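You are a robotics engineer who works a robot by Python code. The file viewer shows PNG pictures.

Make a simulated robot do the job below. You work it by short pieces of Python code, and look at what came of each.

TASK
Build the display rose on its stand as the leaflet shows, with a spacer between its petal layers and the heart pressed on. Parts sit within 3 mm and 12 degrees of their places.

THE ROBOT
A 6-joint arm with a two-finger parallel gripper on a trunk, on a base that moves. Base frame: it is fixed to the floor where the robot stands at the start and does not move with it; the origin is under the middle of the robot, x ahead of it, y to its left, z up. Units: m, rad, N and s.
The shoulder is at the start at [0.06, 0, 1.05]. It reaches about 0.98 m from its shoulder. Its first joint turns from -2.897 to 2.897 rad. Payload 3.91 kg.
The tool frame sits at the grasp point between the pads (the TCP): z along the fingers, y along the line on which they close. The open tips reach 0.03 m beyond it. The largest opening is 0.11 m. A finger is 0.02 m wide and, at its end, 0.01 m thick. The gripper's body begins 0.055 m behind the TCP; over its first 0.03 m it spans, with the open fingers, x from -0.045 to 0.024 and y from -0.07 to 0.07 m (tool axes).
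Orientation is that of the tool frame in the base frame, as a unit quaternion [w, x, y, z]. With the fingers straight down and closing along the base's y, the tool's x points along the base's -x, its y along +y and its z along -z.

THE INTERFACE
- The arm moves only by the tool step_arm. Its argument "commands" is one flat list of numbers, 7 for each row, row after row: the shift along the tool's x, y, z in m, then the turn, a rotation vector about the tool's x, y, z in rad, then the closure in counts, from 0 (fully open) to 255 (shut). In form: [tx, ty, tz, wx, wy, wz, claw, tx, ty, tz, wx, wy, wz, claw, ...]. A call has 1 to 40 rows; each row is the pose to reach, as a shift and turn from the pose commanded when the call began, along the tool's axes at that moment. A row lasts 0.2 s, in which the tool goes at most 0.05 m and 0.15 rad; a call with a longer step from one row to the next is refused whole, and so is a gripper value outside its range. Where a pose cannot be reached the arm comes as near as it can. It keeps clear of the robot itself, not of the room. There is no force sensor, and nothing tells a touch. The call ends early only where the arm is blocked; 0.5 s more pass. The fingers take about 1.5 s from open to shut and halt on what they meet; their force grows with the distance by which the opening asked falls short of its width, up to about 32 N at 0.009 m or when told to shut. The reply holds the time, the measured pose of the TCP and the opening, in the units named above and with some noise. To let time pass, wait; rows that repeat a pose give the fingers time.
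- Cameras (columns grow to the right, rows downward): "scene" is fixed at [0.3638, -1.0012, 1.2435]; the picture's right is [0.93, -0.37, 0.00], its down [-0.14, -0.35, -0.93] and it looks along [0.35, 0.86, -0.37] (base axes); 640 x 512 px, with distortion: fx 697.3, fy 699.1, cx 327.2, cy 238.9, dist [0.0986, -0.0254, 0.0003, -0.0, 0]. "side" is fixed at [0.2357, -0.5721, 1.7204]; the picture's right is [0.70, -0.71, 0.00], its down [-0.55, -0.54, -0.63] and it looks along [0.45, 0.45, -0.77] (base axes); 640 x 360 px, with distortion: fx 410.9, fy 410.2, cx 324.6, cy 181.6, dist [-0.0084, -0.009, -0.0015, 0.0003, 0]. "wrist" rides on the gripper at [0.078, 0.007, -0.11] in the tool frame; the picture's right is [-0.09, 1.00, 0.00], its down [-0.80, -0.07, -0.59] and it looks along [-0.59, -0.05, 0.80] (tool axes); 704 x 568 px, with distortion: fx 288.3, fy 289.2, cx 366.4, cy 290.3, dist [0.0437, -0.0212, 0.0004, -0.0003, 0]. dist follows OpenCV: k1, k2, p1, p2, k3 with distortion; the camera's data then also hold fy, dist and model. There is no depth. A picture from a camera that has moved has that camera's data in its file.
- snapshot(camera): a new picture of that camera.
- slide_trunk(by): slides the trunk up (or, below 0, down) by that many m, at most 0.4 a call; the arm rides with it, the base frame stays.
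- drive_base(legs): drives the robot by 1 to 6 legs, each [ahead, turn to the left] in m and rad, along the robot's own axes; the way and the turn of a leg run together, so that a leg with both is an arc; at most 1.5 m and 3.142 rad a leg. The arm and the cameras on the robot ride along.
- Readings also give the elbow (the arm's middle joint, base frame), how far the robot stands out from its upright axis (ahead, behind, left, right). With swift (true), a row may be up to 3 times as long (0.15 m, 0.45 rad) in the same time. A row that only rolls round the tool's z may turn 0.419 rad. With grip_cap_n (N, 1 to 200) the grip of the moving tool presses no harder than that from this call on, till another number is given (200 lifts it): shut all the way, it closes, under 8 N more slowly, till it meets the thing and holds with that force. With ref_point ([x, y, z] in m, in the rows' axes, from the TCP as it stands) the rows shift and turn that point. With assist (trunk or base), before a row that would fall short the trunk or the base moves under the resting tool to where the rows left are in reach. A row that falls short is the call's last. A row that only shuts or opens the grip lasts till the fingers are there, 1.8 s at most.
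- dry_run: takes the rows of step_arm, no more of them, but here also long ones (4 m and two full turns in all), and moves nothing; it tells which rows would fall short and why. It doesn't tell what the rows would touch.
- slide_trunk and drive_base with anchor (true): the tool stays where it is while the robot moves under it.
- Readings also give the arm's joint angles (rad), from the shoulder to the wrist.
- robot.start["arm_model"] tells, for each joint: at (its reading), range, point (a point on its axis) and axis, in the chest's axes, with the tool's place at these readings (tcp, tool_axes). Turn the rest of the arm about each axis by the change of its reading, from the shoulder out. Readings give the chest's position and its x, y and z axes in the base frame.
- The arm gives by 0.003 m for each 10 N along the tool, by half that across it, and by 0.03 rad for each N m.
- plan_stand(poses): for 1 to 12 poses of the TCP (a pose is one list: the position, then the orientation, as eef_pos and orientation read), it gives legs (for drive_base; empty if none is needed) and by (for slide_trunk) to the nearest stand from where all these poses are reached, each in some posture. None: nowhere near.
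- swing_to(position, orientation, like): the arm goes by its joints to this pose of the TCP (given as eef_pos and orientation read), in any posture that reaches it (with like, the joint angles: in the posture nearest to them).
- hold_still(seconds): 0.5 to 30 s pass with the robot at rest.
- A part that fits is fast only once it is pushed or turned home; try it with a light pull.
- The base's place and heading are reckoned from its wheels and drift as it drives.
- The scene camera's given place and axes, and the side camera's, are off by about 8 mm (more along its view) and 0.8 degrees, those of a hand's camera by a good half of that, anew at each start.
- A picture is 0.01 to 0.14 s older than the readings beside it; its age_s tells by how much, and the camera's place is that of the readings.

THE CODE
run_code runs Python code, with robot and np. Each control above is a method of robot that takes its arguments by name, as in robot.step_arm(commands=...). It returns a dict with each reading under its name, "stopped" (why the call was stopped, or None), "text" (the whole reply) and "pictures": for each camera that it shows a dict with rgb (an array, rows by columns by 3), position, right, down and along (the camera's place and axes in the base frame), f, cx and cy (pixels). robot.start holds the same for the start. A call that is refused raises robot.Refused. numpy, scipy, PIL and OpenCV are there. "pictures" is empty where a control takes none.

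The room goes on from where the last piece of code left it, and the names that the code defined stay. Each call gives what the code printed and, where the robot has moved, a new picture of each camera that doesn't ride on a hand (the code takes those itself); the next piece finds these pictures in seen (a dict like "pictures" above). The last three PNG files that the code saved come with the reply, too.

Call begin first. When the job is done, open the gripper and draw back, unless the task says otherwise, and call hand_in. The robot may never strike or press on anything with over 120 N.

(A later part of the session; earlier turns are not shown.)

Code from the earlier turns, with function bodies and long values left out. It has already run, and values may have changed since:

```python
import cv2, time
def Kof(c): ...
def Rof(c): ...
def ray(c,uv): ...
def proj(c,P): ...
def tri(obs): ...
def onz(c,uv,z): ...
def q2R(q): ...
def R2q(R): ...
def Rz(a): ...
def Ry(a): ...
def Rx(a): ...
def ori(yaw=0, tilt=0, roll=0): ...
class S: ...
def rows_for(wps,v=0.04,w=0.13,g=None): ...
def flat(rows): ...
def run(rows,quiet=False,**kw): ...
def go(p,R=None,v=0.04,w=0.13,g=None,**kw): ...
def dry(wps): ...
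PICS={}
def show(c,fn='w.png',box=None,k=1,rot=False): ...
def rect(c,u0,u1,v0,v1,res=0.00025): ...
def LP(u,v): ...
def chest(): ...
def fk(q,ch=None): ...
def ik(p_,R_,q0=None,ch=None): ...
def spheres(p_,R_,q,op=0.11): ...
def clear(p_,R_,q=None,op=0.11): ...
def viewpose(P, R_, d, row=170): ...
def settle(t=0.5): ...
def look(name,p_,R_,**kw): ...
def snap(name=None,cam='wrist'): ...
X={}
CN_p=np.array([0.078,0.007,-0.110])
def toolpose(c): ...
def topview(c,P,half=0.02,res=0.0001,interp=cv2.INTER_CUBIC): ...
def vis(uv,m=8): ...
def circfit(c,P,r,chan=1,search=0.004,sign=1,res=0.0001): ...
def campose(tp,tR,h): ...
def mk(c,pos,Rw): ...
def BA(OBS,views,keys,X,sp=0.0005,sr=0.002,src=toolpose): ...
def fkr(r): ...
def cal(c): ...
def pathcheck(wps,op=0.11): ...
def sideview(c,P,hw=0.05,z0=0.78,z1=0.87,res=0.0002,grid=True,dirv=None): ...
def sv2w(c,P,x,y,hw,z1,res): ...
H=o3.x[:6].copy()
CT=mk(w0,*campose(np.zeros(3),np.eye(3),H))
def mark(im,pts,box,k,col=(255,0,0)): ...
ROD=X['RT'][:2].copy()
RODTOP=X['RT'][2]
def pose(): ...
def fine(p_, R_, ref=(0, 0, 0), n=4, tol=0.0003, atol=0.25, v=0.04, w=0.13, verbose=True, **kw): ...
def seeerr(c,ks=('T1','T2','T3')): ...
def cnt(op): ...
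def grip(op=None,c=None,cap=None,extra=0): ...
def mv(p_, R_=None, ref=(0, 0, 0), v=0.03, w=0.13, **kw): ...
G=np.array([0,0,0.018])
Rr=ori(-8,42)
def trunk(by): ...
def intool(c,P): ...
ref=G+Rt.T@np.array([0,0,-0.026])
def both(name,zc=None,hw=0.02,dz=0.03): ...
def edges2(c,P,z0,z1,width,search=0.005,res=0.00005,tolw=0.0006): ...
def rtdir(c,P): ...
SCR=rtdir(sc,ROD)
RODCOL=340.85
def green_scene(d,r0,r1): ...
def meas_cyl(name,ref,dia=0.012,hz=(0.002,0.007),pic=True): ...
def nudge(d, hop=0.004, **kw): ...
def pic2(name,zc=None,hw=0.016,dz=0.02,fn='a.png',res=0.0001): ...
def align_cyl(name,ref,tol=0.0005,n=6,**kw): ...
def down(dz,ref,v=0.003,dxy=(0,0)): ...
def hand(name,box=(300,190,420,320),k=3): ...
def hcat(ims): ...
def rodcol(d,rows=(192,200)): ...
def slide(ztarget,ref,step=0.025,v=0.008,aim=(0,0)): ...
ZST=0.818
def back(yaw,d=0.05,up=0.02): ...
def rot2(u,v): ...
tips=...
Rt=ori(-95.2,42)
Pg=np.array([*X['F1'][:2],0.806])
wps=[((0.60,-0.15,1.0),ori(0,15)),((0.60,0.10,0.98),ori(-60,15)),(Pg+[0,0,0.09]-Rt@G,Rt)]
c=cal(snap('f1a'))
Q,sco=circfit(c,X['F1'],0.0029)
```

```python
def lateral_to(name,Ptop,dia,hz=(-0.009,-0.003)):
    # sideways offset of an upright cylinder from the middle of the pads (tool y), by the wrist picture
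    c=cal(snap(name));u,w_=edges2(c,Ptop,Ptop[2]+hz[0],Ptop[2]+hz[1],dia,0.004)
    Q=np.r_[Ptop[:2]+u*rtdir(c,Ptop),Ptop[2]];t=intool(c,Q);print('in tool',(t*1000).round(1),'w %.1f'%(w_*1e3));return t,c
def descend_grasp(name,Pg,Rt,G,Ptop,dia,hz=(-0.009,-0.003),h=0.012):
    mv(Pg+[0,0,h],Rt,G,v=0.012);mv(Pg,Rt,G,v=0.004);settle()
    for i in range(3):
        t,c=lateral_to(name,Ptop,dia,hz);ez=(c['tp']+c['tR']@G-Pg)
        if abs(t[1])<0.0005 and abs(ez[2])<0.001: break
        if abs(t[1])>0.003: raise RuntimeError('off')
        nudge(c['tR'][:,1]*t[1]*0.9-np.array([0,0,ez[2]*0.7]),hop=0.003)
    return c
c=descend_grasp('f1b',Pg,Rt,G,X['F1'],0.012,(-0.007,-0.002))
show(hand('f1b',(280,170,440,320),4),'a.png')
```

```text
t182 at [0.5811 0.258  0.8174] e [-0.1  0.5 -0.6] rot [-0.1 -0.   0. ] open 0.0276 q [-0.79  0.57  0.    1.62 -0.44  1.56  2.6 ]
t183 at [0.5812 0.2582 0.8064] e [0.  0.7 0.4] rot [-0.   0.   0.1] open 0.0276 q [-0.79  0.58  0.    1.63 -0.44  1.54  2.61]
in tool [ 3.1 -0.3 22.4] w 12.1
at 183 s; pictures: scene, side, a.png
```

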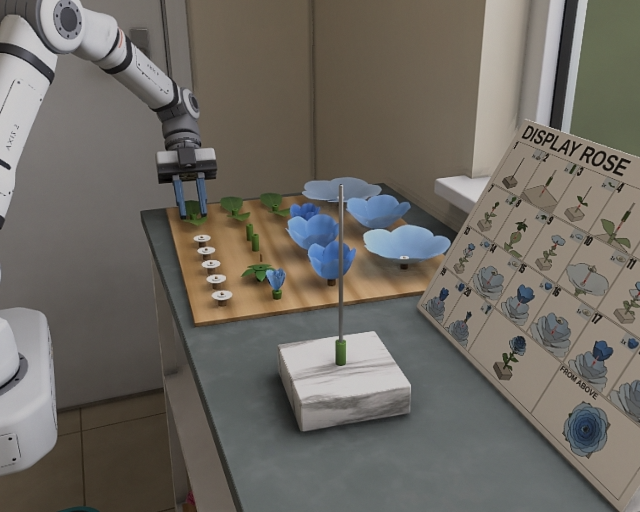

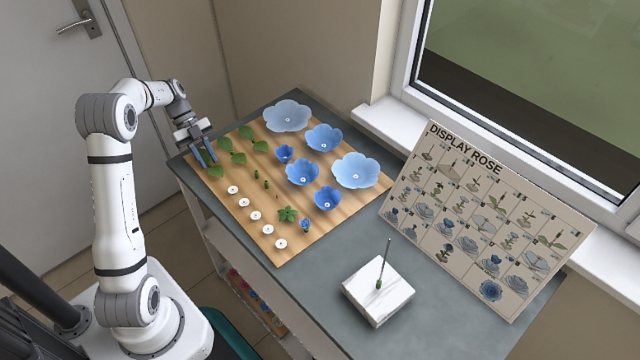

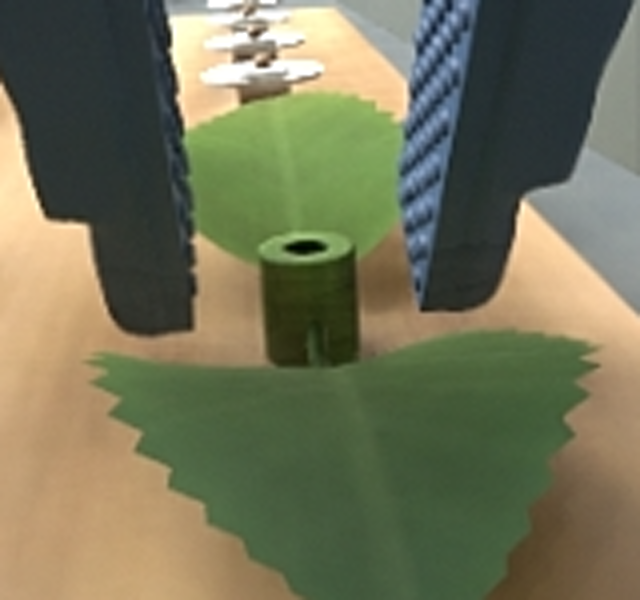

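```python
grip(c=255,cap=15);settle(0.8);c0=cal(snap('f1c'))
ref=intool(c0,X['F1']-[0,0,0.015]);ref[1]=0;print('ref',ref)
mv(Pg+[0,0,0.025],Rt,G,v=0.005);mv(Pg+[0,0,0.12],Rt,G);settle();snap('f1d')
show(hcat([hand('f1b',(280,140,440,320)),hand('f1c',(280,140,440,320)),hand('f1d',(280,140,440,320))]),'a.png')
Rl=ori(-96.6,42)
pathcheck([((0.62,-0.05,1.10),ori(-90,42)),(np.r_[ROD,RODTOP+0.04]-Rl@ref,Rl),(np.r_[ROD,RODTOP+0.04]-Rr@ref,Rr)],0.012)
```

```text
grip 255 opening 0.0118
ref [0.0139 0.     0.0349]
t187 at [0.5823 0.2575 0.8315] e [ 1.1 -0.   0.5] rot [-0.  -0.1  0. ] open 0.0117 q [-0.79  0.55  0.    1.61 -0.44  1.59  2.59]
t188 at [0.5809 0.2577 0.9262] e [-0.3  0.2  0.2] rot [-0.  -0.   0.1] open 0.0117 q [-0.79  0.46  0.    1.48 -0.45  1.78  2.49]
max joint step 0.19 rod 0.048 leaflet 0.270 lowest 0.924 q [ 0.89  0.09  0.    1.54  0.57  1.01 -0.93]
at 189 s; pictures: scene, side, a.png
```

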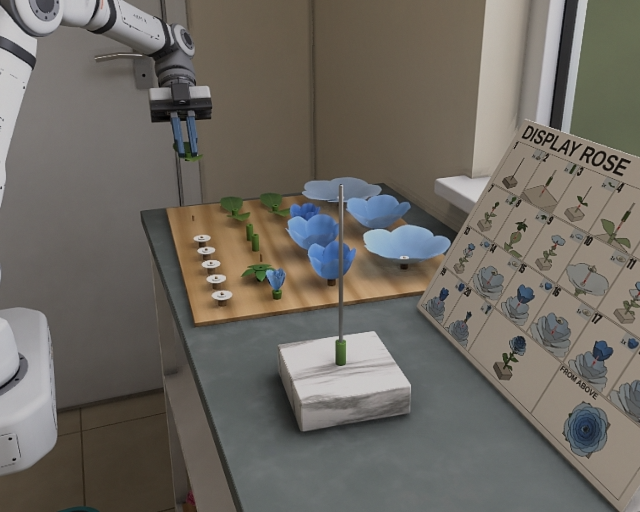

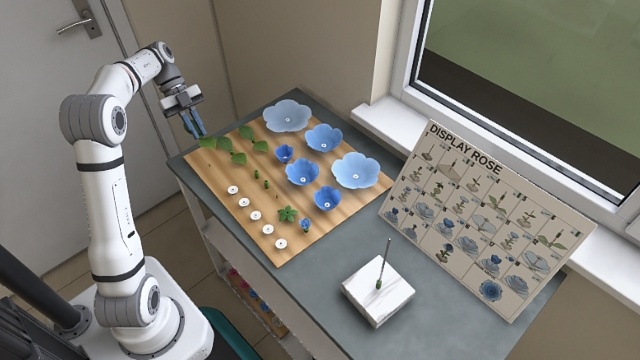

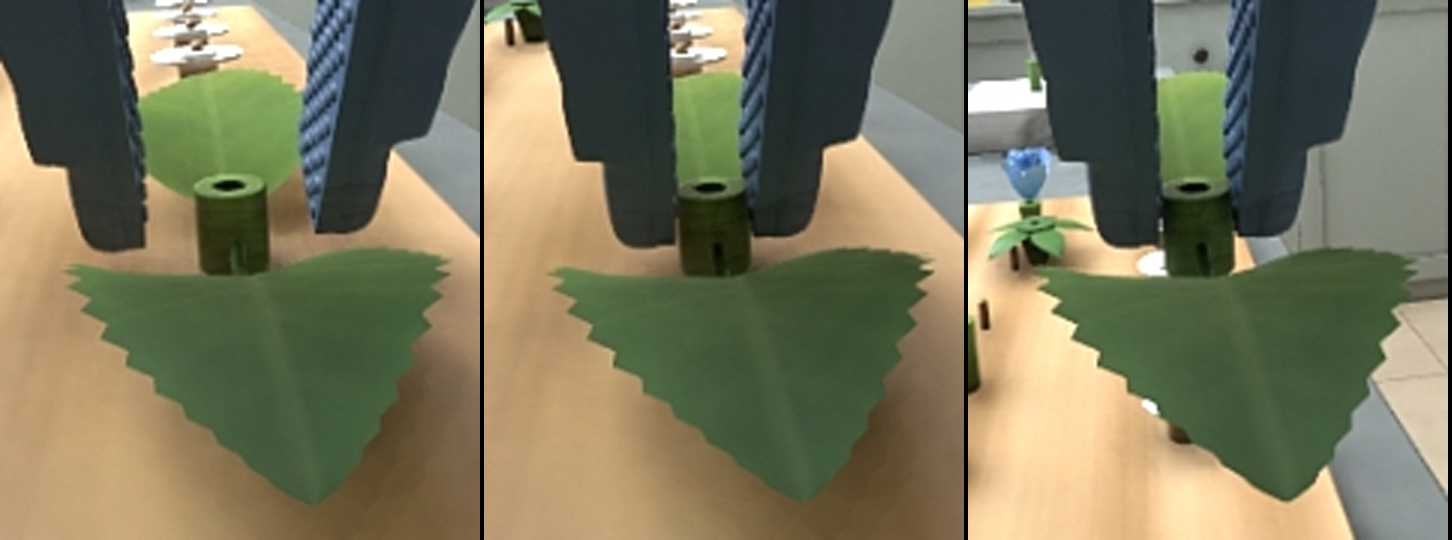

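```python
mv((0.62,-0.05,1.09),ori(-90,42),ref,v=0.04)
mv(np.r_[ROD,RODTOP+0.04],ori(-60,42),ref,v=0.04)
mv(np.r_[ROD,RODTOP+0.03],ori(-22,42),ref)
mv(np.r_[ROD,RODTOP+0.008],None,ref,v=0.01);settle()
c=cal(snap('f1e'));d=snap('f1e_s','scene');print(((c['tp']+c['tR']@ref-np.r_[ROD,RODTOP])*1000).round(1))
pic2('f1e',zc=RODTOP-0.005,hw=0.02,dz=0.035,res=0.0001);
```

```text
t191 at [ 0.6207 -0.0503  1.0896] e [ 0.7 -0.3 -0.4] rot [ 0.1 -0.2 -0.1] open 0.0117 q [-0.23  0.07  0.    1.52 -0.72  1.71  1.76]
t194 at [ 0.6265 -0.365   1.0711] e [ 0.7  1.5 -2.1] rot [-0.  -0.2  0.2] open 0.0117 q [ 0.59  0.04  0.    1.6  -0.4   0.86  0.62]
t195 at [ 0.6268 -0.3667  1.0637] e [ 1.  -0.2  0.4] rot [-0.1 -0.2 -0.1] open 0.0117 q [ 0.82  0.04  0.    1.62  0.39  0.83 -0.6 ]
t196 at [ 0.6259 -0.3675  1.041 ] e [ 0.1 -1.  -0.3] rot [-0.1 -0.2 -0.2] open 0.0117 q [ 0.82  0.04  0.    1.69  0.41  0.77 -0.63]
[ 0.1 -1.   7.7]
at 197 s; pictures: scene, side, a.png
```

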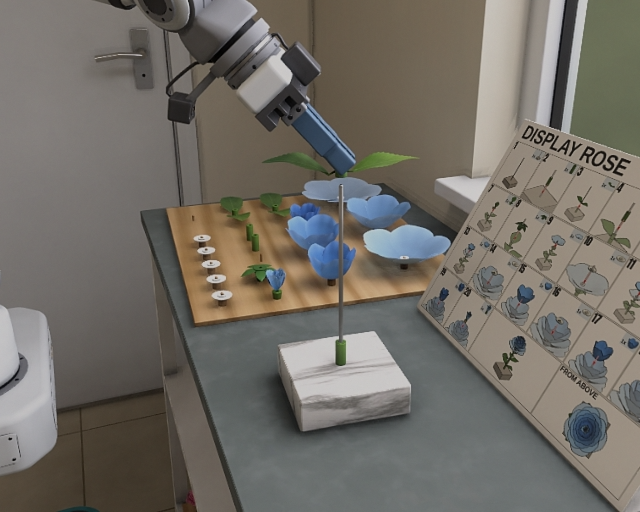

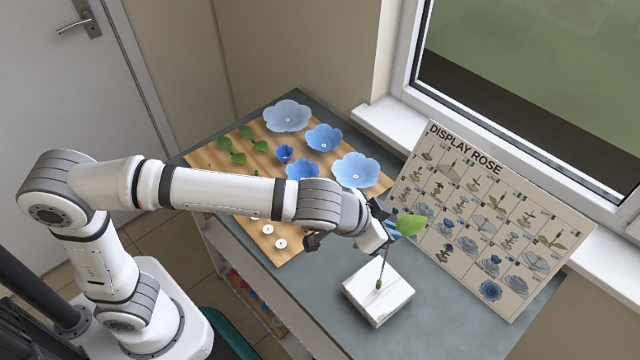

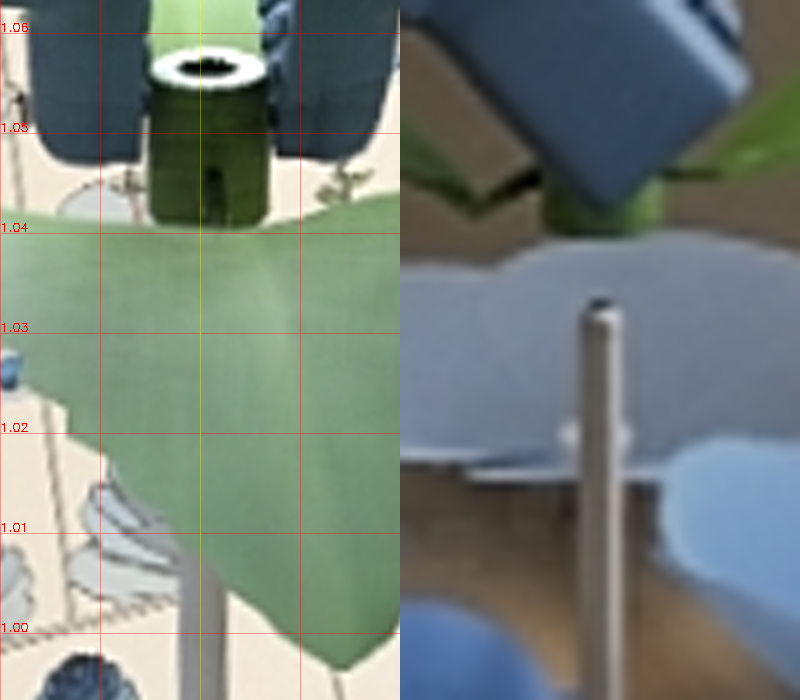

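```python
def avgpose(c):
    # blend of the three independent pose readings
    tp,tR=c['tp'],c['tR'];raw=PICS[c['name']] if 'name' in c else None
    return tp,tR
def fkref(name,ref):
    raw=PICS[name];a=fkr(raw['r']);b=(np.array(raw['r']['eef_pos']),q2R(raw['r']['orientation']));cc=toolpose(raw)
    return 0.6*(a[0]+a[1]@ref)+0.2*(b[0]+b[1]@ref)+0.2*(cc[0]+cc[1]@ref)
def meas_leaf(name,ref,scene=False):
    c=cal(snap(name));d=snap(name+'_s','scene');P=np.r_[ROD,RODTOP];F=fkref(name,ref);zb=F[2]
    ur,wr=edges2(c,P,zb-0.065,zb-0.045,0.005,0.003);up,wp=edges2(c,P,zb+0.001,zb+0.005,0.012)
    rt=rtdir(c,P);fw=np.array([-rt[1],rt[0]])
    if scene:
        row=184.5-(zb-RODTOP)/0.00108;r1=int(round(row-0.2));col,wc=green_scene(d,r1-2,r1)
        e=np.linalg.solve(np.array([rt,SCR]),[up-ur,(col-RODCOL)*0.00103]);print('scene w %.1f'%wc,end=' ')
    else: e=rt*(up-ur)+fw*((F[:2]-ROD)@fw)
    print('wrist rod %.2f part %.2f (w %.1f %.1f) -> e'%(ur*1e3,up*1e3,wr*1e3,wp*1e3),(e*1000).round(2),'fk e',((F-P)*1000).round(1))
    return e
def align(f,name,ref,tol=0.0005,n=6,**kw):
    for i in range(n):
        e=f(name,ref,**kw)
        if np.linalg.norm(e)<tol: return True
        if np.linalg.norm(e)>0.006: return False
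        nudge(np.r_[-e*0.75,0])
    return False
mv(np.r_[ROD,RODTOP+0.03],None,ref)
mv(np.r_[ROD,RODTOP+0.03],ori(-60,42),ref)
mv(np.r_[ROD,RODTOP+0.025],Rl,ref)
mv(np.r_[ROD,RODTOP+0.006],Rl,ref,v=0.008);settle()
print(align(meas_leaf,'f1f',ref));pic2('f1f',zc=RODTOP-0.005,hw=0.02,dz=0.035,res=0.00014);
```

```text
t197 at [ 0.6262 -0.3678  1.0626] e [ 0.3 -1.2 -0.7] rot [ 0.  -0.1 -0.2] open 0.0117 q [ 0.82  0.04  0.    1.63  0.39  0.83 -0.6 ]
t199 at [ 0.6264 -0.3661  1.0634] e [0.5 0.4 0.1] rot [-0.1 -0.1 -0.1] open 0.0117 q [ 0.59  0.04  0.    1.62 -0.41  0.84  0.64]
t201 at [ 0.627  -0.3672  1.0586] e [ 1.2 -0.7  0.4] rot [-0.1 -0.4  0.2] open 0.0117 q [ 0.45  0.22  0.    1.41 -0.71  1.29  1.36]
t202 at [ 0.6275 -0.3671  1.0385] e [ 1.6 -0.6 -0.8] rot [-0.1 -0.4  0.3] open 0.0117 q [ 0.45  0.22  0.    1.46 -0.72  1.25  1.4 ]
wrist rod -0.30 part -1.85 (w 4.9 12.4) -> e [ 1.4  -0.97] fk e [ 1.4 -1.   5.5]
wrist rod -0.12 part -0.80 (w 4.9 12.4) -> e [ 0.62 -0.4 ] fk e [ 0.4 -0.4  5.2]
wrist rod -0.20 part -0.17 (w 5.0 12.5) -> e [-0.05 -0.14] fk e [-0.4 -0.1  4.8]
True
at 205 s; pictures: scene, side, a.png
```

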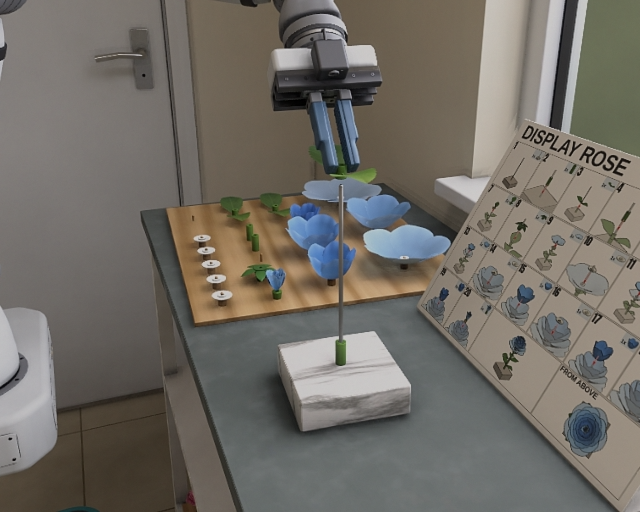

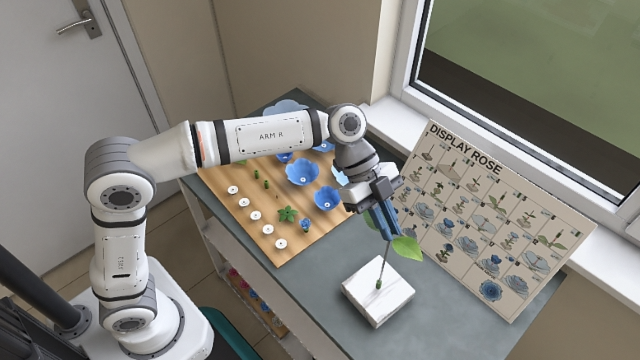

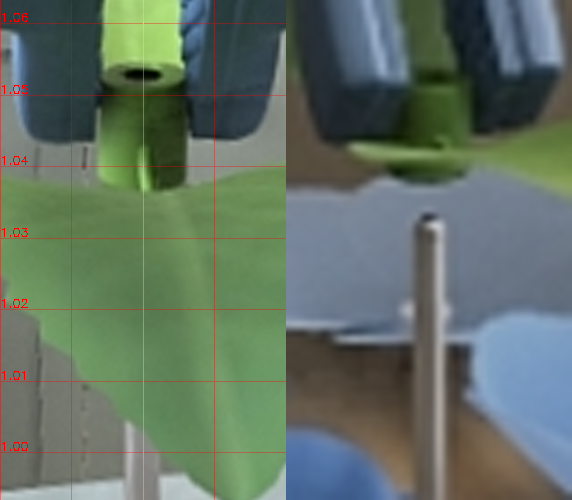

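```python
def shift(a,b,Pt,hw=9,hh=9,m=10):
    # image shift of the held part between two wrist pictures, round tool point Pt
    u,v=np.round(proj(CT,Pt)).astype(int)
    def prep(n,e): 
        im=PICS[n]['rgb'][v-hh-e:v+hh+e+1,u-hw-e:u+hw+e+1].astype(np.float32);return cv2.resize(im,None,fx=4,fy=4,interpolation=cv2.INTER_CUBIC)
    r=cv2.matchTemplate(prep(b,m),prep(a,0),cv2.TM_CCOEFF_NORMED);j,i=np.unravel_index(r.argmax(),r.shape)
    return np.array([i/4-m,j/4-m]),round(float(r.max()),2)
up=Rl.T@np.array([0,0,1.])
down(0.0085,ref);settle();snap('f1g');snap('f1g_s','scene')
sh=shift('f1f','f1g',ref+up*0.014,12,6);print(sh)
if abs(sh[0]).max()<1:
    down(0.016,ref,0.004);settle();snap('f1h');print(shift('f1f','f1h',ref+up*0.010,12,6))
    show(hcat([pic2('f1g',fn=None),hand('f1f'),hand('f1h')]),'a.png')
```

```text
t206 ref-rod [-0.9  0.4 -3.4] z 1.0299 fk-cmd [ 1.9 -0.3 -0.9] [-0.1 -0.3  0.3] open 0.0117
(array([0., 0.]), 0.99)
t208 ref-rod [ -0.2  -0.8 -18. ] z 1.0153 fk-cmd [ 2.4 -1.3  0.4] [-0.3 -0.5  0.2] open 0.0117
(array([ 0.  , -0.25]), 0.97)
at 209 s; pictures: scene, side, a.png
```

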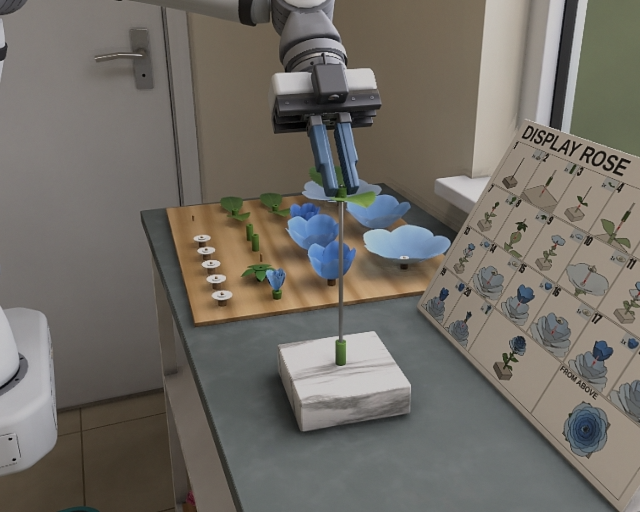

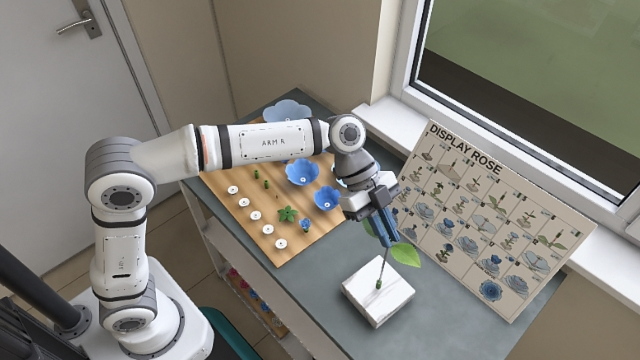

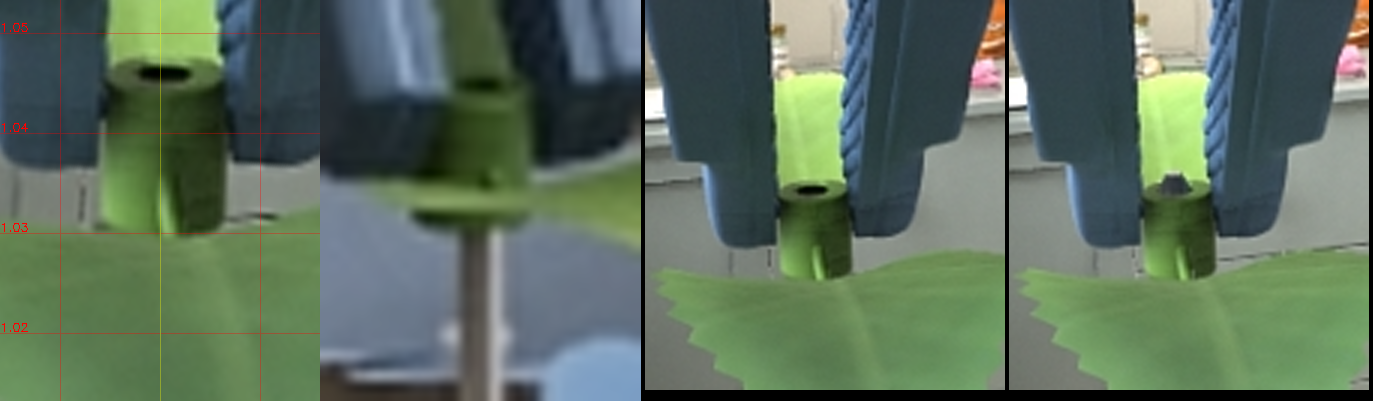

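```python
slide(0.856,ref);settle();c=cal(snap('f1i'));d=snap('f1i_s','scene');print(rodcol(d),shift('f1f','f1i',ref+up*0.008,12,5))
pic2('f1i',zc=0.85,hw=0.025,dz=0.03,res=0.00014);
```

```text
t210 ref-rod [  0.1   0.  -42.8] z 0.9905 fk-cmd [ 2.6 -1.   0.6] [-0.3 -0.4  0.4] open 0.0117
t211 ref-rod [ -0.2  -0.9 -66.8] z 0.9665 fk-cmd [ 2.3 -1.9  1.7] [-0.4 -0.5  0.3] open 0.0117
t212 ref-rod [ -0.3  -0.  -93.8] z 0.9395 fk-cmd [ 2.2 -1.6 -0.4] [-0.3 -0.4  0.3] open 0.0117
t213 ref-rod [  -0.5   -0.6 -118.4] z 0.9148 fk-cmd [ 1.8 -2.2  0. ] [-0.3 -0.4  0.2] open 0.0117
t214 ref-rod [  -0.1   -0.3 -143.3] z 0.8900 fk-cmd [ 1.9 -2.2  0.1] [-0.4 -0.3  0.3] open 0.0117
t216 ref-rod [   0.5    0.1 -167.8] z 0.8655 fk-cmd [ 2.6 -2.   0.7] [-0.3 -0.1  0.3] open 0.0117
t216 ref-rod [  -0.4   -0.  -178.4] z 0.8549 fk-cmd [ 2.1 -2.  -0.5] [-0.4 -0.   0.2] open 0.0117
[130. 134. 139. 139. 138. 135.  88.  88. 111. 182. 146. 121. 103. 113. 111. 122. 126.] (array([ 8., -7.]), 0.8)
at 217 s; pictures: scene, side, a.png
```

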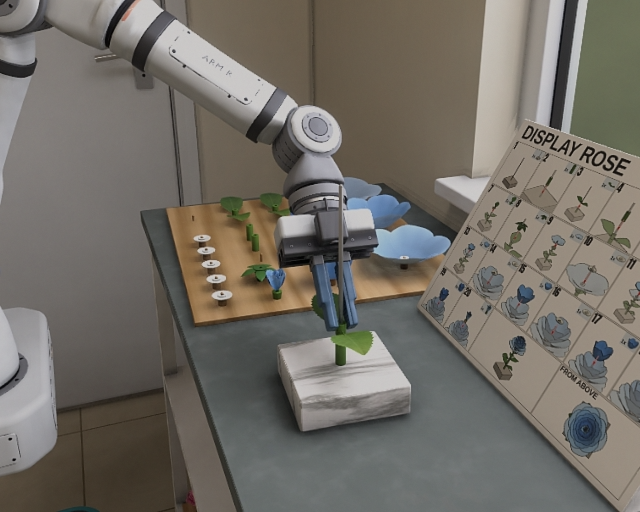

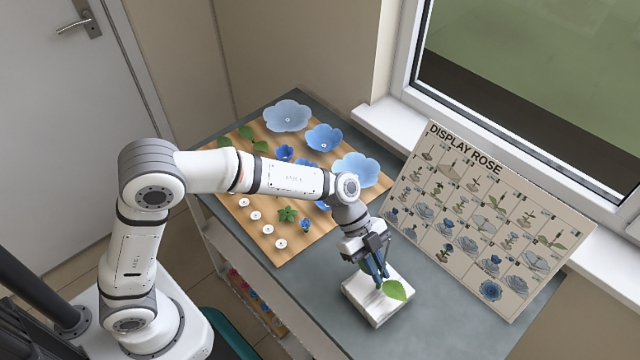

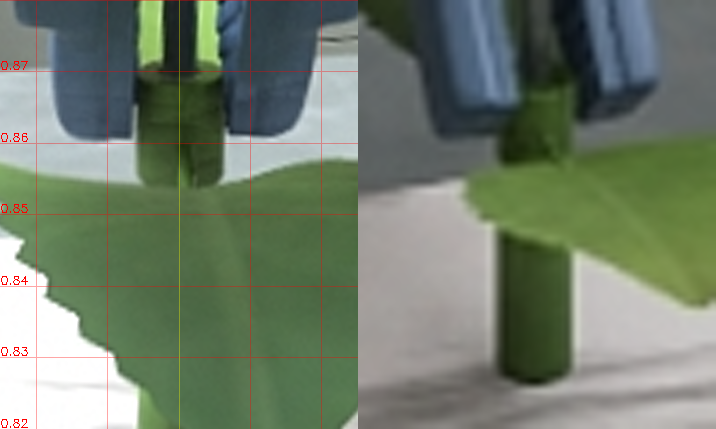

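```python
down(pose()[0][2]+(pose()[1]@ref)[2]-0.8485,ref)
grip(0.026,extra=1);settle();c=cal(snap('f1j'))
def retreat(d=0.06,v=0.012): go(S.p-S.R[:,2]*d,v=v,quiet=True)
retreat(0.07);settle();c2=cal(snap('f1k'))
def tipview(c,z,angs,half=0.095,res=0.0004):
    im=topview(c,np.r_[ROD,z],half,res).copy()
    for a in angs:
        a=np.radians(a);x,y=np.cos(a),np.sin(a);c0=half/res
        cv2.line(im,(int(c0-y*0.02/res),int(c0-x*0.02/res)),(int(c0-y*0.093/res),int(c0-x*0.093/res)),(255,0,0),1)
    return im
show(hcat([sideview(c,np.r_[ROD,0.85],0.025,0.815,0.88,0.00014),tipview(c2,0.863,[-96.6,83.4])]),'a.png')
```

```text
t218 ref-rod [  -0.     0.3 -184.4] z 0.8489 fk-cmd [ 2.4 -1.8 -0.1] [-0.3  0.   0.2] open 0.0117
grip 195 opening 0.0257
at 221 s; pictures: scene, side, a.png
```

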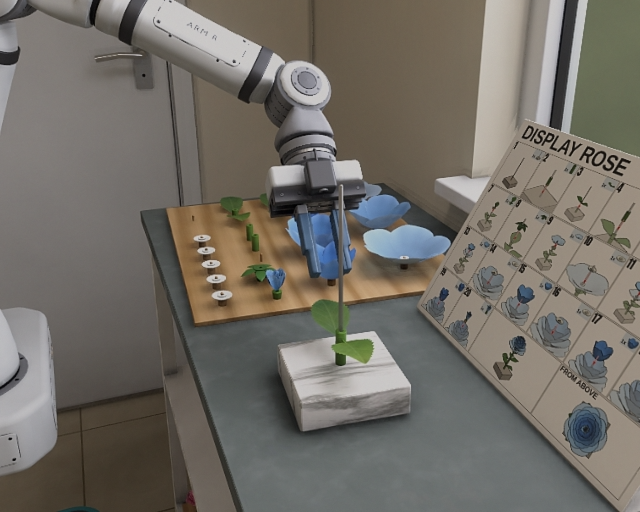

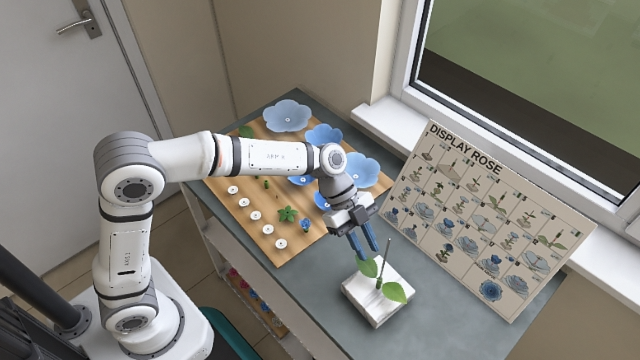

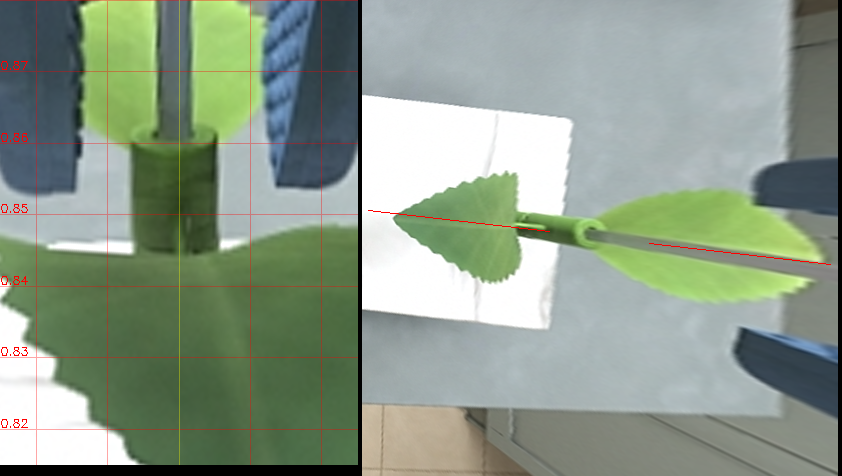

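```python
def pick_tube(k,yaw):
    global Rt,Pg,ref
    Rt=ori(yaw,42);Pg=np.array([*X[k][:2],0.811])
    mv(Pg+[0,0,0.08],Rt,G);mv(Pg+[0,0,0.035],Rt,G,v=0.015);settle()
    c=cal(snap(k+'a'));Q,sco=circfit(c,X[k],0.0029);print('seen off',(Q-X[k])*1000,sco)
    assert np.linalg.norm(Q-X[k])<0.003 and sco>25
    descend_grasp(k+'b',Pg,Rt,G,X[k],0.012,(-0.02,-0.004))
    grip(c=255,cap=15);settle(0.8);c0=cal(snap(k+'c'));assert 0.010<S.last['opening']<0.013
    ref=intool(c0,np.r_[X[k][:2],0.7857]);ref[1]=0;print('ref',ref)
    mv(Pg+[0,0,0.03],Rt,G,v=0.006);mv(Pg+[0,0,0.12],Rt,G);settle();snap(k+'d')
wps=[((0.62,-0.24,1.0),ori(-90,35)),((0.63,-0.10,1.0),ori(-20,5)),((0.64,0.02,0.97),ori(35,15))]
pathcheck(wps+[((0.64,0.06,0.90),ori(40,42))],0.03);run(rows_for(wps),quiet=True)
pick_tube('T2',40)
show(hcat([hand('T2b'),hand('T2c'),hand('T2d')]),'a.png')
```

```text
max joint step 0.27 rod 0.053 leaflet 0.198 lowest 0.871 q [ 0.08 -0.03  0.    2.27  1.02  0.59 -1.57]
t227 at [0.6514 0.0703 0.8915] e [ 1.8 -0.6  0.5] rot [ 0.1 -0.2  0.1] open 0.0257 q [ 0.08 -0.03  0.    2.26  1.    0.59 -1.55]
t228 at [0.6507 0.0701 0.8464] e [ 1.1 -0.8  0.4] rot [ 0.2 -0.1  0.2] open 0.0257 q [ 0.08  0.04  0.    2.32  1.21  0.53 -1.78]
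seen off [-0.9 -0.6  0. ] 48.231754302978516
t230 at [0.6507 0.0697 0.8239] e [ 1.2 -1.1  0.9] rot [ 0.2 -0.2  0.2] open 0.0257 q [ 0.08  0.09  0.    2.35  1.32  0.51 -1.92]
t231 at [0.6508 0.0707 0.8113] e [ 1.2 -0.1  0.3] rot [ 0.2 -0.2  0.2] open 0.0257 q [ 0.08  0.11  0.    2.36  1.4   0.5  -2.  ]
in tool [-2.1  0.8 14.4] w 12.0
in tool [-1.5  0.2 14.7] w 12.1
grip 255 opening 0.0115
ref [0.018  0.     0.0361]
t237 at [0.6505 0.0706 0.841 ] e [ 0.9 -0.3  0. ] rot [ 0.2 -0.1  0. ] open 0.0115 q [ 0.08  0.05  0.    2.33  1.23  0.52 -1.81]
t238 at [0.6503 0.0698 0.9312] e [ 0.7 -1.1  0.2] rot [ 0.2 -0.1  0.2] open 0.0115 q [ 0.08 -0.09  0.    2.19  0.87  0.66 -1.39]
at 238 s; pictures: scene, side, a.png
```

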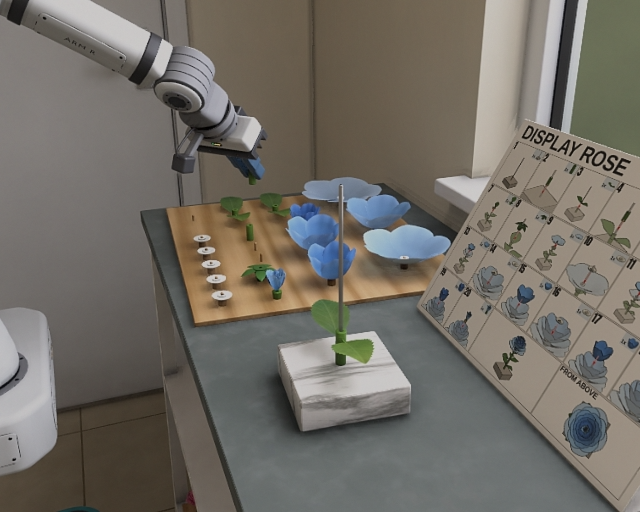

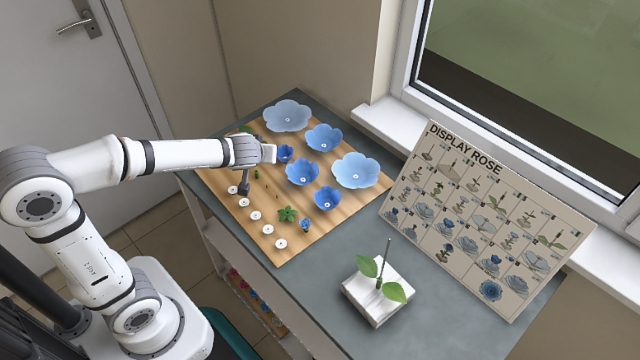

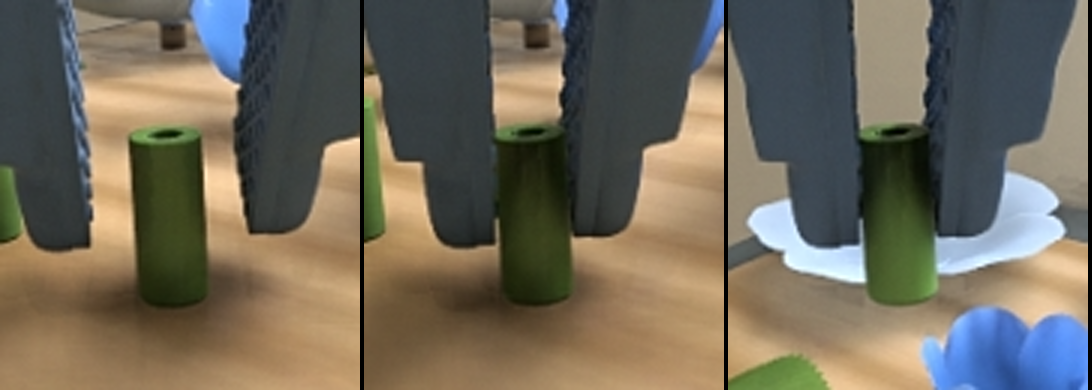

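```python
def thread_tube(k,zseat,Rr=Rr):
    mv((0.63,-0.10,1.08),ori(15,42),ref,v=0.04)
    mv(np.r_[ROD,RODTOP+0.04],Rr,ref,v=0.04)
    mv(np.r_[ROD+[-0.001,0.001],RODTOP+0.007],Rr,ref,v=0.012);settle()
    assert align(meas_cyl,k+'f',ref)
    up=Rr.T@np.array([0,0,1.])
    P=pose()[0]+pose()[1]@ref
    down(P[2]-RODTOP+0.004,ref);settle();snap(k+'g');snap(k+'g_s','scene')
    sh=shift(k+'f',k+'g',ref+up*0.028,12,6);print(sh);assert abs(sh[0]).max()<1
    assert slide(zseat+0.001,ref);settle();snap(k+'h');d=snap(k+'h_s','scene');print(rodcol(d))
thread_tube('T2',0.8615)
show(hcat([pic2('T2f',fn=None,res=0.00014),pic2('T2h',zc=0.87,hw=0.025,dz=0.03,res=0.00016,fn=None)]),'a.png')
```

```text
t240 at [ 0.6309 -0.1004  1.0803] e [ 0.9 -0.4  0.3] rot [ 0.3 -0.3 -0.1] open 0.0115 q [ 0.45 -0.22  0.    1.83  0.55  1.   -0.88]
t242 at [ 0.629  -0.3682  1.0732] e [ 3.2 -1.7 -0.1] rot [-0.1 -0.1  0.3] open 0.0115 q [ 0.88  0.1   0.    1.51  0.56  1.02 -0.92]
t244 at [ 0.6258 -0.3657  1.0387] e [ 0.9 -0.2 -1.6] rot [-0.1 -0.1  0.2] open 0.0115 q [ 0.88  0.09  0.    1.62  0.6   0.94 -0.99]
wrist rod 0.05 part -0.75 (w 4.8 12.0) scene -0.09 (w 11.7) -> e [0.22 0.77] fk e [-0.3  0.7  5.3]
wrist rod -0.60 part -1.05 (w 4.9 11.9) scene 1.17 (w 11.0) -> e [1.38 0.18] fk e [1.2 0.8 6.5]
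wrist rod -0.15 part 0.23 (w 4.8 12.1) scene 0.00 (w 11.3) -> e [-0.15 -0.35] fk e [-0.3 -0.3  7.7]
t248 ref-rod [-0.2 -0.5 -4.8] z 1.0285 fk-cmd [ 3.4 -0.5 -0.2] [-0.  -0.1  0.3] open 0.0115
(array([0., 0.]), 1.0)
t250 ref-rod [ -0.2  -0.6 -29.7] z 1.0035 fk-cmd [ 3.4 -0.8 -0.1] [-0.1 -0.1  0.2] open 0.0115
t251 ref-rod [  0.   -0.7 -54.6] z 0.9787 fk-cmd [ 3.4 -1.3  0.1] [-0.2 -0.2  0.1] open 0.0115
t252 ref-rod [ -0.4   0.7 -79. ] z 0.9543 fk-cmd [ 3.  -0.2  0.7] [-0.3 -0.1  0.2] open 0.0115
t254 ref-rod [  -0.1    0.8 -105.9] z 0.9274 fk-cmd [ 3.1  0.2 -1.2] [-0.1 -0.   0.3] open 0.0115
t255 ref-rod [  -0.4   -0.5 -130.2] z 0.9031 fk-cmd [ 2.7 -0.7 -0.5] [-0.  -0.1  0.2] open 0.0115
t256 ref-rod [  -0.2   -0.8 -154.6] z 0.8787 fk-cmd [ 2.6 -1.1  0. ] [-0.2 -0.1  0.2] open 0.0115
t257 ref-rod [   0.3    0.1 -172.5] z 0.8608 fk-cmd [ 3.1 -0.8 -1.7] [-0.1 -0.   0.3] open 0.0115
[122. 121. 120. 121. 132. 129.  99.  92. 110. 181. 148. 119. 116. 119. 119. 121. 126.]
at 257 s; pictures: scene, side, a.png
```

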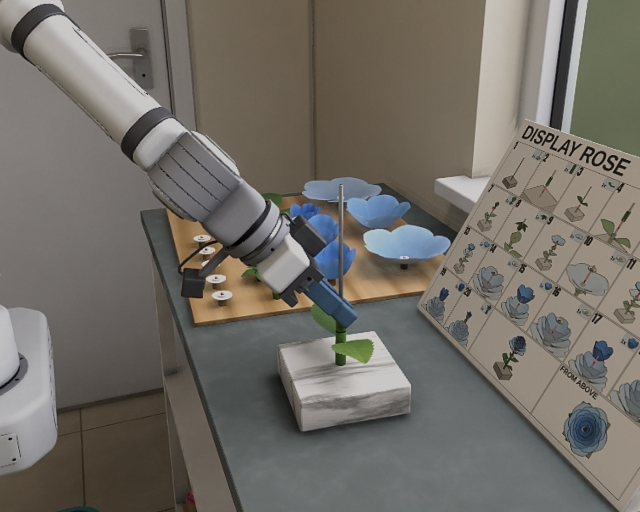

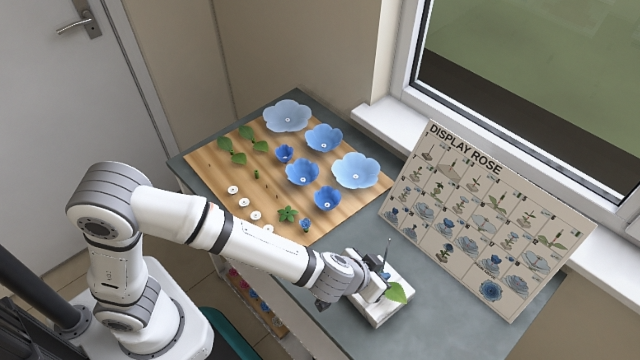

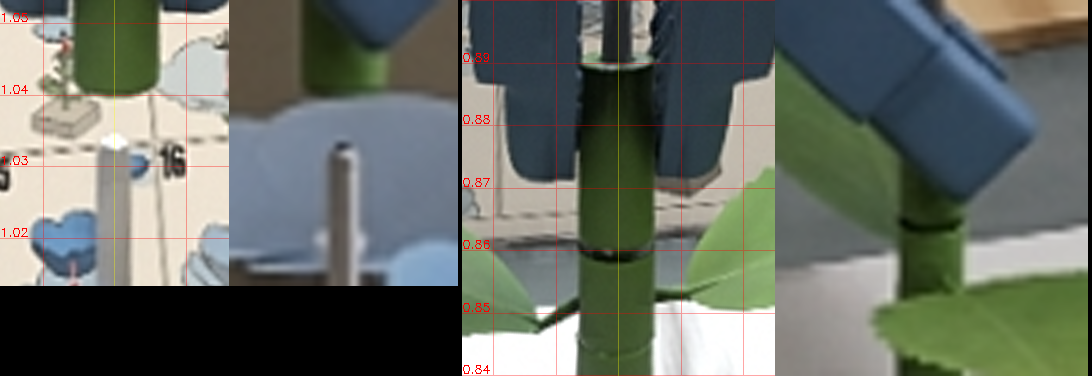

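```python
grip(0.026,extra=1);settle();back(-8,0.06,0.03)
def camto(P,yaw,el,dist,tilt=38):
    R_=ori(yaw,tilt);a=np.radians(yaw);e=np.radians(el)
    C=np.array(P)-dist*np.array([np.cos(a)*np.cos(e),np.sin(a)*np.cos(e),-np.sin(e)])
    return C-R_@(CN_p+H[:3]),R_
vp=camto(np.r_[ROD,0.86],28.4,27,0.24);print(vp[0]);pathcheck([(np.r_[S.p[:2],0.96],None),vp],0.026)
run(rows_for([(np.r_[S.p[:2],0.96],None),vp],0.025),quiet=True);settle();c=cal(snap('iso1'))
show(hcat([sideview(c,np.r_[ROD,0.86],0.085,0.81,0.90,0.00025,grid=False),rect(PICS['LV0'],0.212,0.288,0.085,0.115,0.0001)]),'a.png')
```

```text
grip 195 opening 0.0256
[ 0.5522 -0.4157  0.9339]
max joint step 0.10 rod 0.048 leaflet 0.251 lowest 0.904 q [ 1.1   0.37  0.    1.61  0.7   1.26 -1.85]
at 263 s; pictures: scene, side, a.png
```

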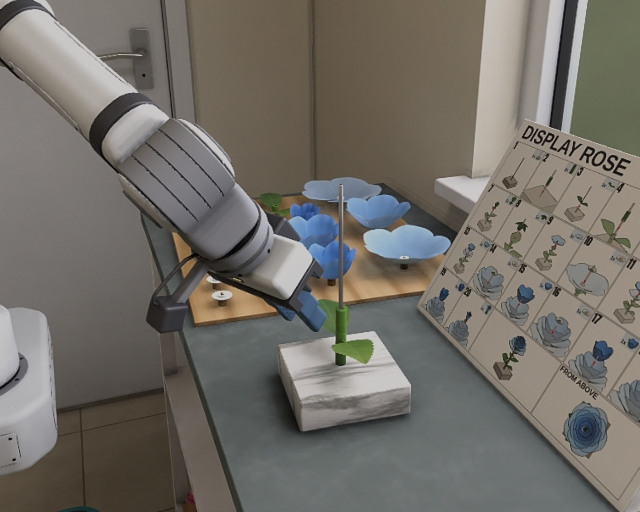

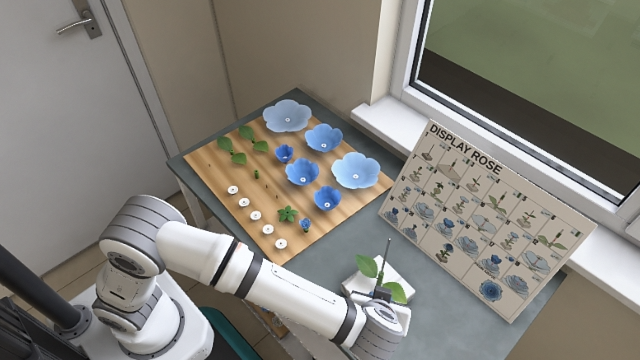

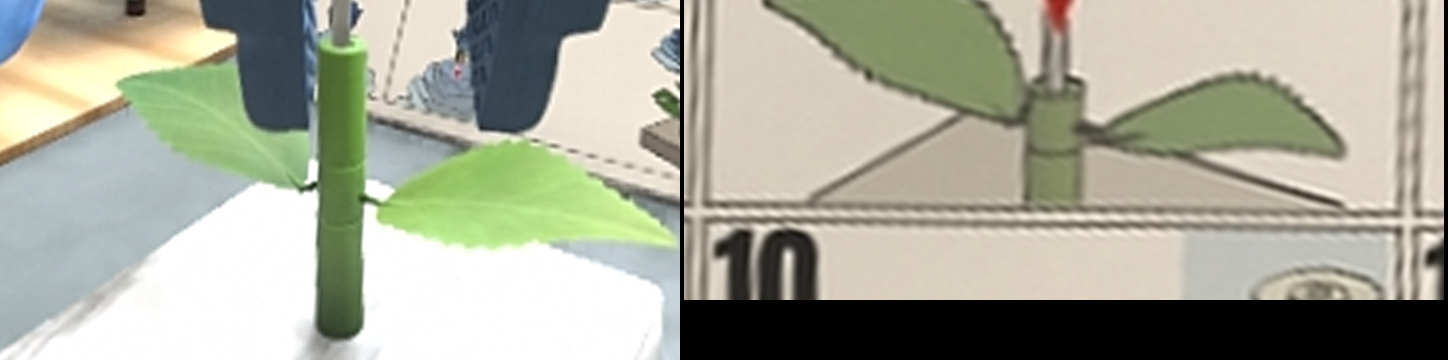

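```python
def pick_leaf(k):
    global Rt,Pg,ref
    Rt=ori(-95.2,42);Pg=np.array([*X[k][:2],0.806])
    mv(Pg+[0,0,0.09],Rt,G);mv(Pg+[0,0,0.04],Rt,G,v=0.015);settle()
    c=cal(snap(k+'a'));Q,sco=circfit(c,X[k],0.0029);print('seen off',(Q-X[k])*1000,sco)
    assert np.linalg.norm(Q-X[k])<0.003 and sco>25
    descend_grasp(k+'b',Pg,Rt,G,X[k],0.012,(-0.007,-0.002))
    grip(c=255,cap=15);settle(0.8);c0=cal(snap(k+'c'));assert 0.010<S.last['opening']<0.013
    ref=intool(c0,X[k]-[0,0,0.015]);ref[1]=0;print('ref',ref)
    mv(Pg+[0,0,0.025],Rt,G,v=0.005);mv(Pg+[0,0,0.12],Rt,G);settle();snap(k+'d')
    show(hcat([hand(k+x,(280,140,440,320),2) for x in 'bcd']),'a.png')
wps=[((0.53,-0.42,1.03),None),((0.54,-0.30,1.08),ori(10,30)),((0.60,-0.12,1.03),ori(0,10)),((0.64,0.10,0.98),ori(-60,15)),((0.66,0.25,0.93),ori(-95,42))]
pathcheck(wps,0.03);run(rows_for(wps),quiet=True)
pick_leaf('F2')
```

```text
max joint step 0.17 rod 0.060 leaflet 0.267 lowest 0.901 q [-0.68  0.58  0.    1.31 -0.51  1.78  2.37]
t269 at [0.6626 0.2483 0.8953] e [ 1.6 -2.3 -0.7] rot [ 0.   0.2 -0. ] open 0.0256 q [-0.69  0.62  0.    1.3  -0.5   1.76  2.4 ]
t270 at [0.662  0.2481 0.8475] e [ 1.  -2.5  1.5] rot [0.2 0.2 0.1] open 0.0256 q [-0.69  0.66  0.    1.37 -0.49  1.66  2.44]
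seen off [ 0.6 -0.5  0. ] 110.27257537841797
t272 at [0.6611 0.2487 0.8177] e [ 0.1 -1.9 -0.3] rot [0.1 0.2 0. ] open 0.0256 q [-0.69  0.69  0.    1.41 -0.49  1.61  2.48]
t273 at [0.6612 0.2507 0.8058] e [ 0.2  0.1 -0.2] rot [0.2 0.2 0.1] open 0.0256 q [-0.69  0.7   0.    1.41 -0.49  1.59  2.49]
in tool [ 3.2 -0.6 21.7] w 12.2
in tool [ 4.1  0.4 22.3] w 12.2
grip 255 opening 0.0116
ref [0.0144 0.     0.0335]
t278 at [0.6623 0.25   0.8315] e [ 1.3 -0.6  0.5] rot [ 0.1 -0.3  0.1] open 0.0115 q [-0.69  0.67  0.    1.39 -0.5   1.63  2.47]
t280 at [0.6621 0.2498 0.9266] e [ 1.1 -0.8  0.6] rot [ 0.1 -0.2  0.2] open 0.0115 q [-0.69  0.6   0.    1.25 -0.51  1.82  2.36]
at 280 s; pictures: scene, side, a.png
```

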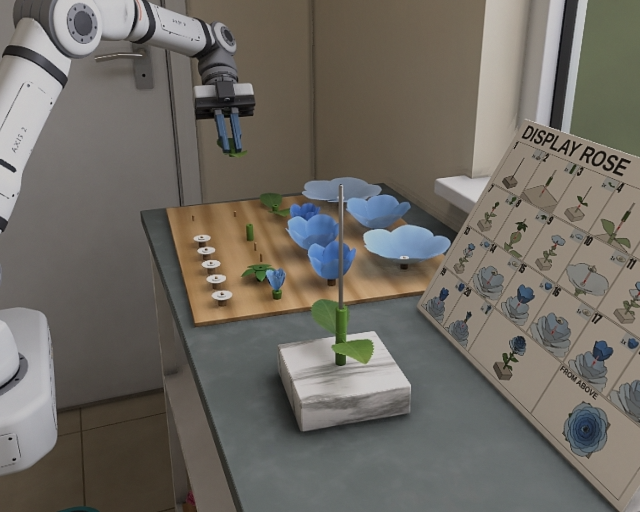

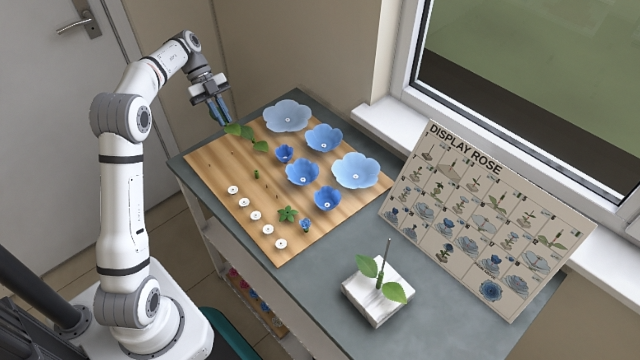

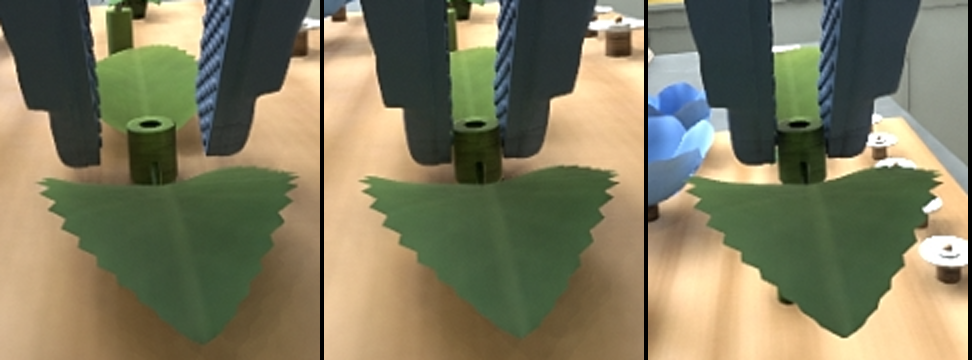

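```python
Rl=ori(-36.6,42)
mv((0.62,-0.05,1.09),ori(-90,42),ref,v=0.04)
mv(np.r_[ROD,RODTOP+0.04],ori(-60,42),ref,v=0.04)
mv(np.r_[ROD,RODTOP+0.03],Rl,ref)
mv(np.r_[ROD+[-0.001,0.001],RODTOP+0.007],Rl,ref,v=0.008);settle()
print(align(meas_leaf,'F2f',ref,scene=True));pic2('F2f',zc=RODTOP-0.005,hw=0.02,dz=0.035,res=0.00014);
```

```text
t283 at [ 0.6208 -0.0503  1.0901] e [ 0.8 -0.3  0.1] rot [ 0.1 -0.4  0.1] open 0.0115 q [-0.23  0.07  0.    1.52 -0.72  1.7   1.76]
t285 at [ 0.6246 -0.3656  1.0739] e [-1.2  0.9  0.6] rot [ 0.1 -0.3  0.1] open 0.0115 q [ 0.59  0.04  0.    1.6  -0.39  0.86  0.62]
t286 at [ 0.627  -0.3671  1.0629] e [ 1.2 -0.6 -0.4] rot [ 0.1 -0.2 -0.3] open 0.0115 q [ 0.73  0.02  0.    1.65  0.09  0.74 -0.13]
t287 at [ 0.6259 -0.3665  1.0401] e [ 1.  -1.  -0.1] rot [-0.  -0.2 -0.2] open 0.0115 q [ 0.73  0.02  0.    1.72  0.09  0.68 -0.14]
scene w 11.3 wrist rod 0.38 part -0.12 (w 4.9 12.2) -> e [0.18 0.51] fk e [ 0.1 -0.1  6.5]
scene w 11.4 wrist rod 0.43 part -0.12 (w 4.9 12.2) -> e [0.38 0.4 ] fk e [ 0.3 -0.2  6.9]
scene w 10.5 wrist rod -0.87 part -0.15 (w 4.9 12.1) -> e [-0.55 -0.48] fk e [-0.7 -0.4  6. ]
scene w 11.3 wrist rod -0.45 part -0.37 (w 4.9 12.1) -> e [ 0.37 -0.42] fk e [ 0.7 -0.6  6.3]
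scene w 11.1 wrist rod -0.30 part -0.50 (w 4.9 12.1) -> e [-0.08  0.33] fk e [-0.1  0.4  6.5]
True
at 295 s; pictures: scene, side, a.png
```

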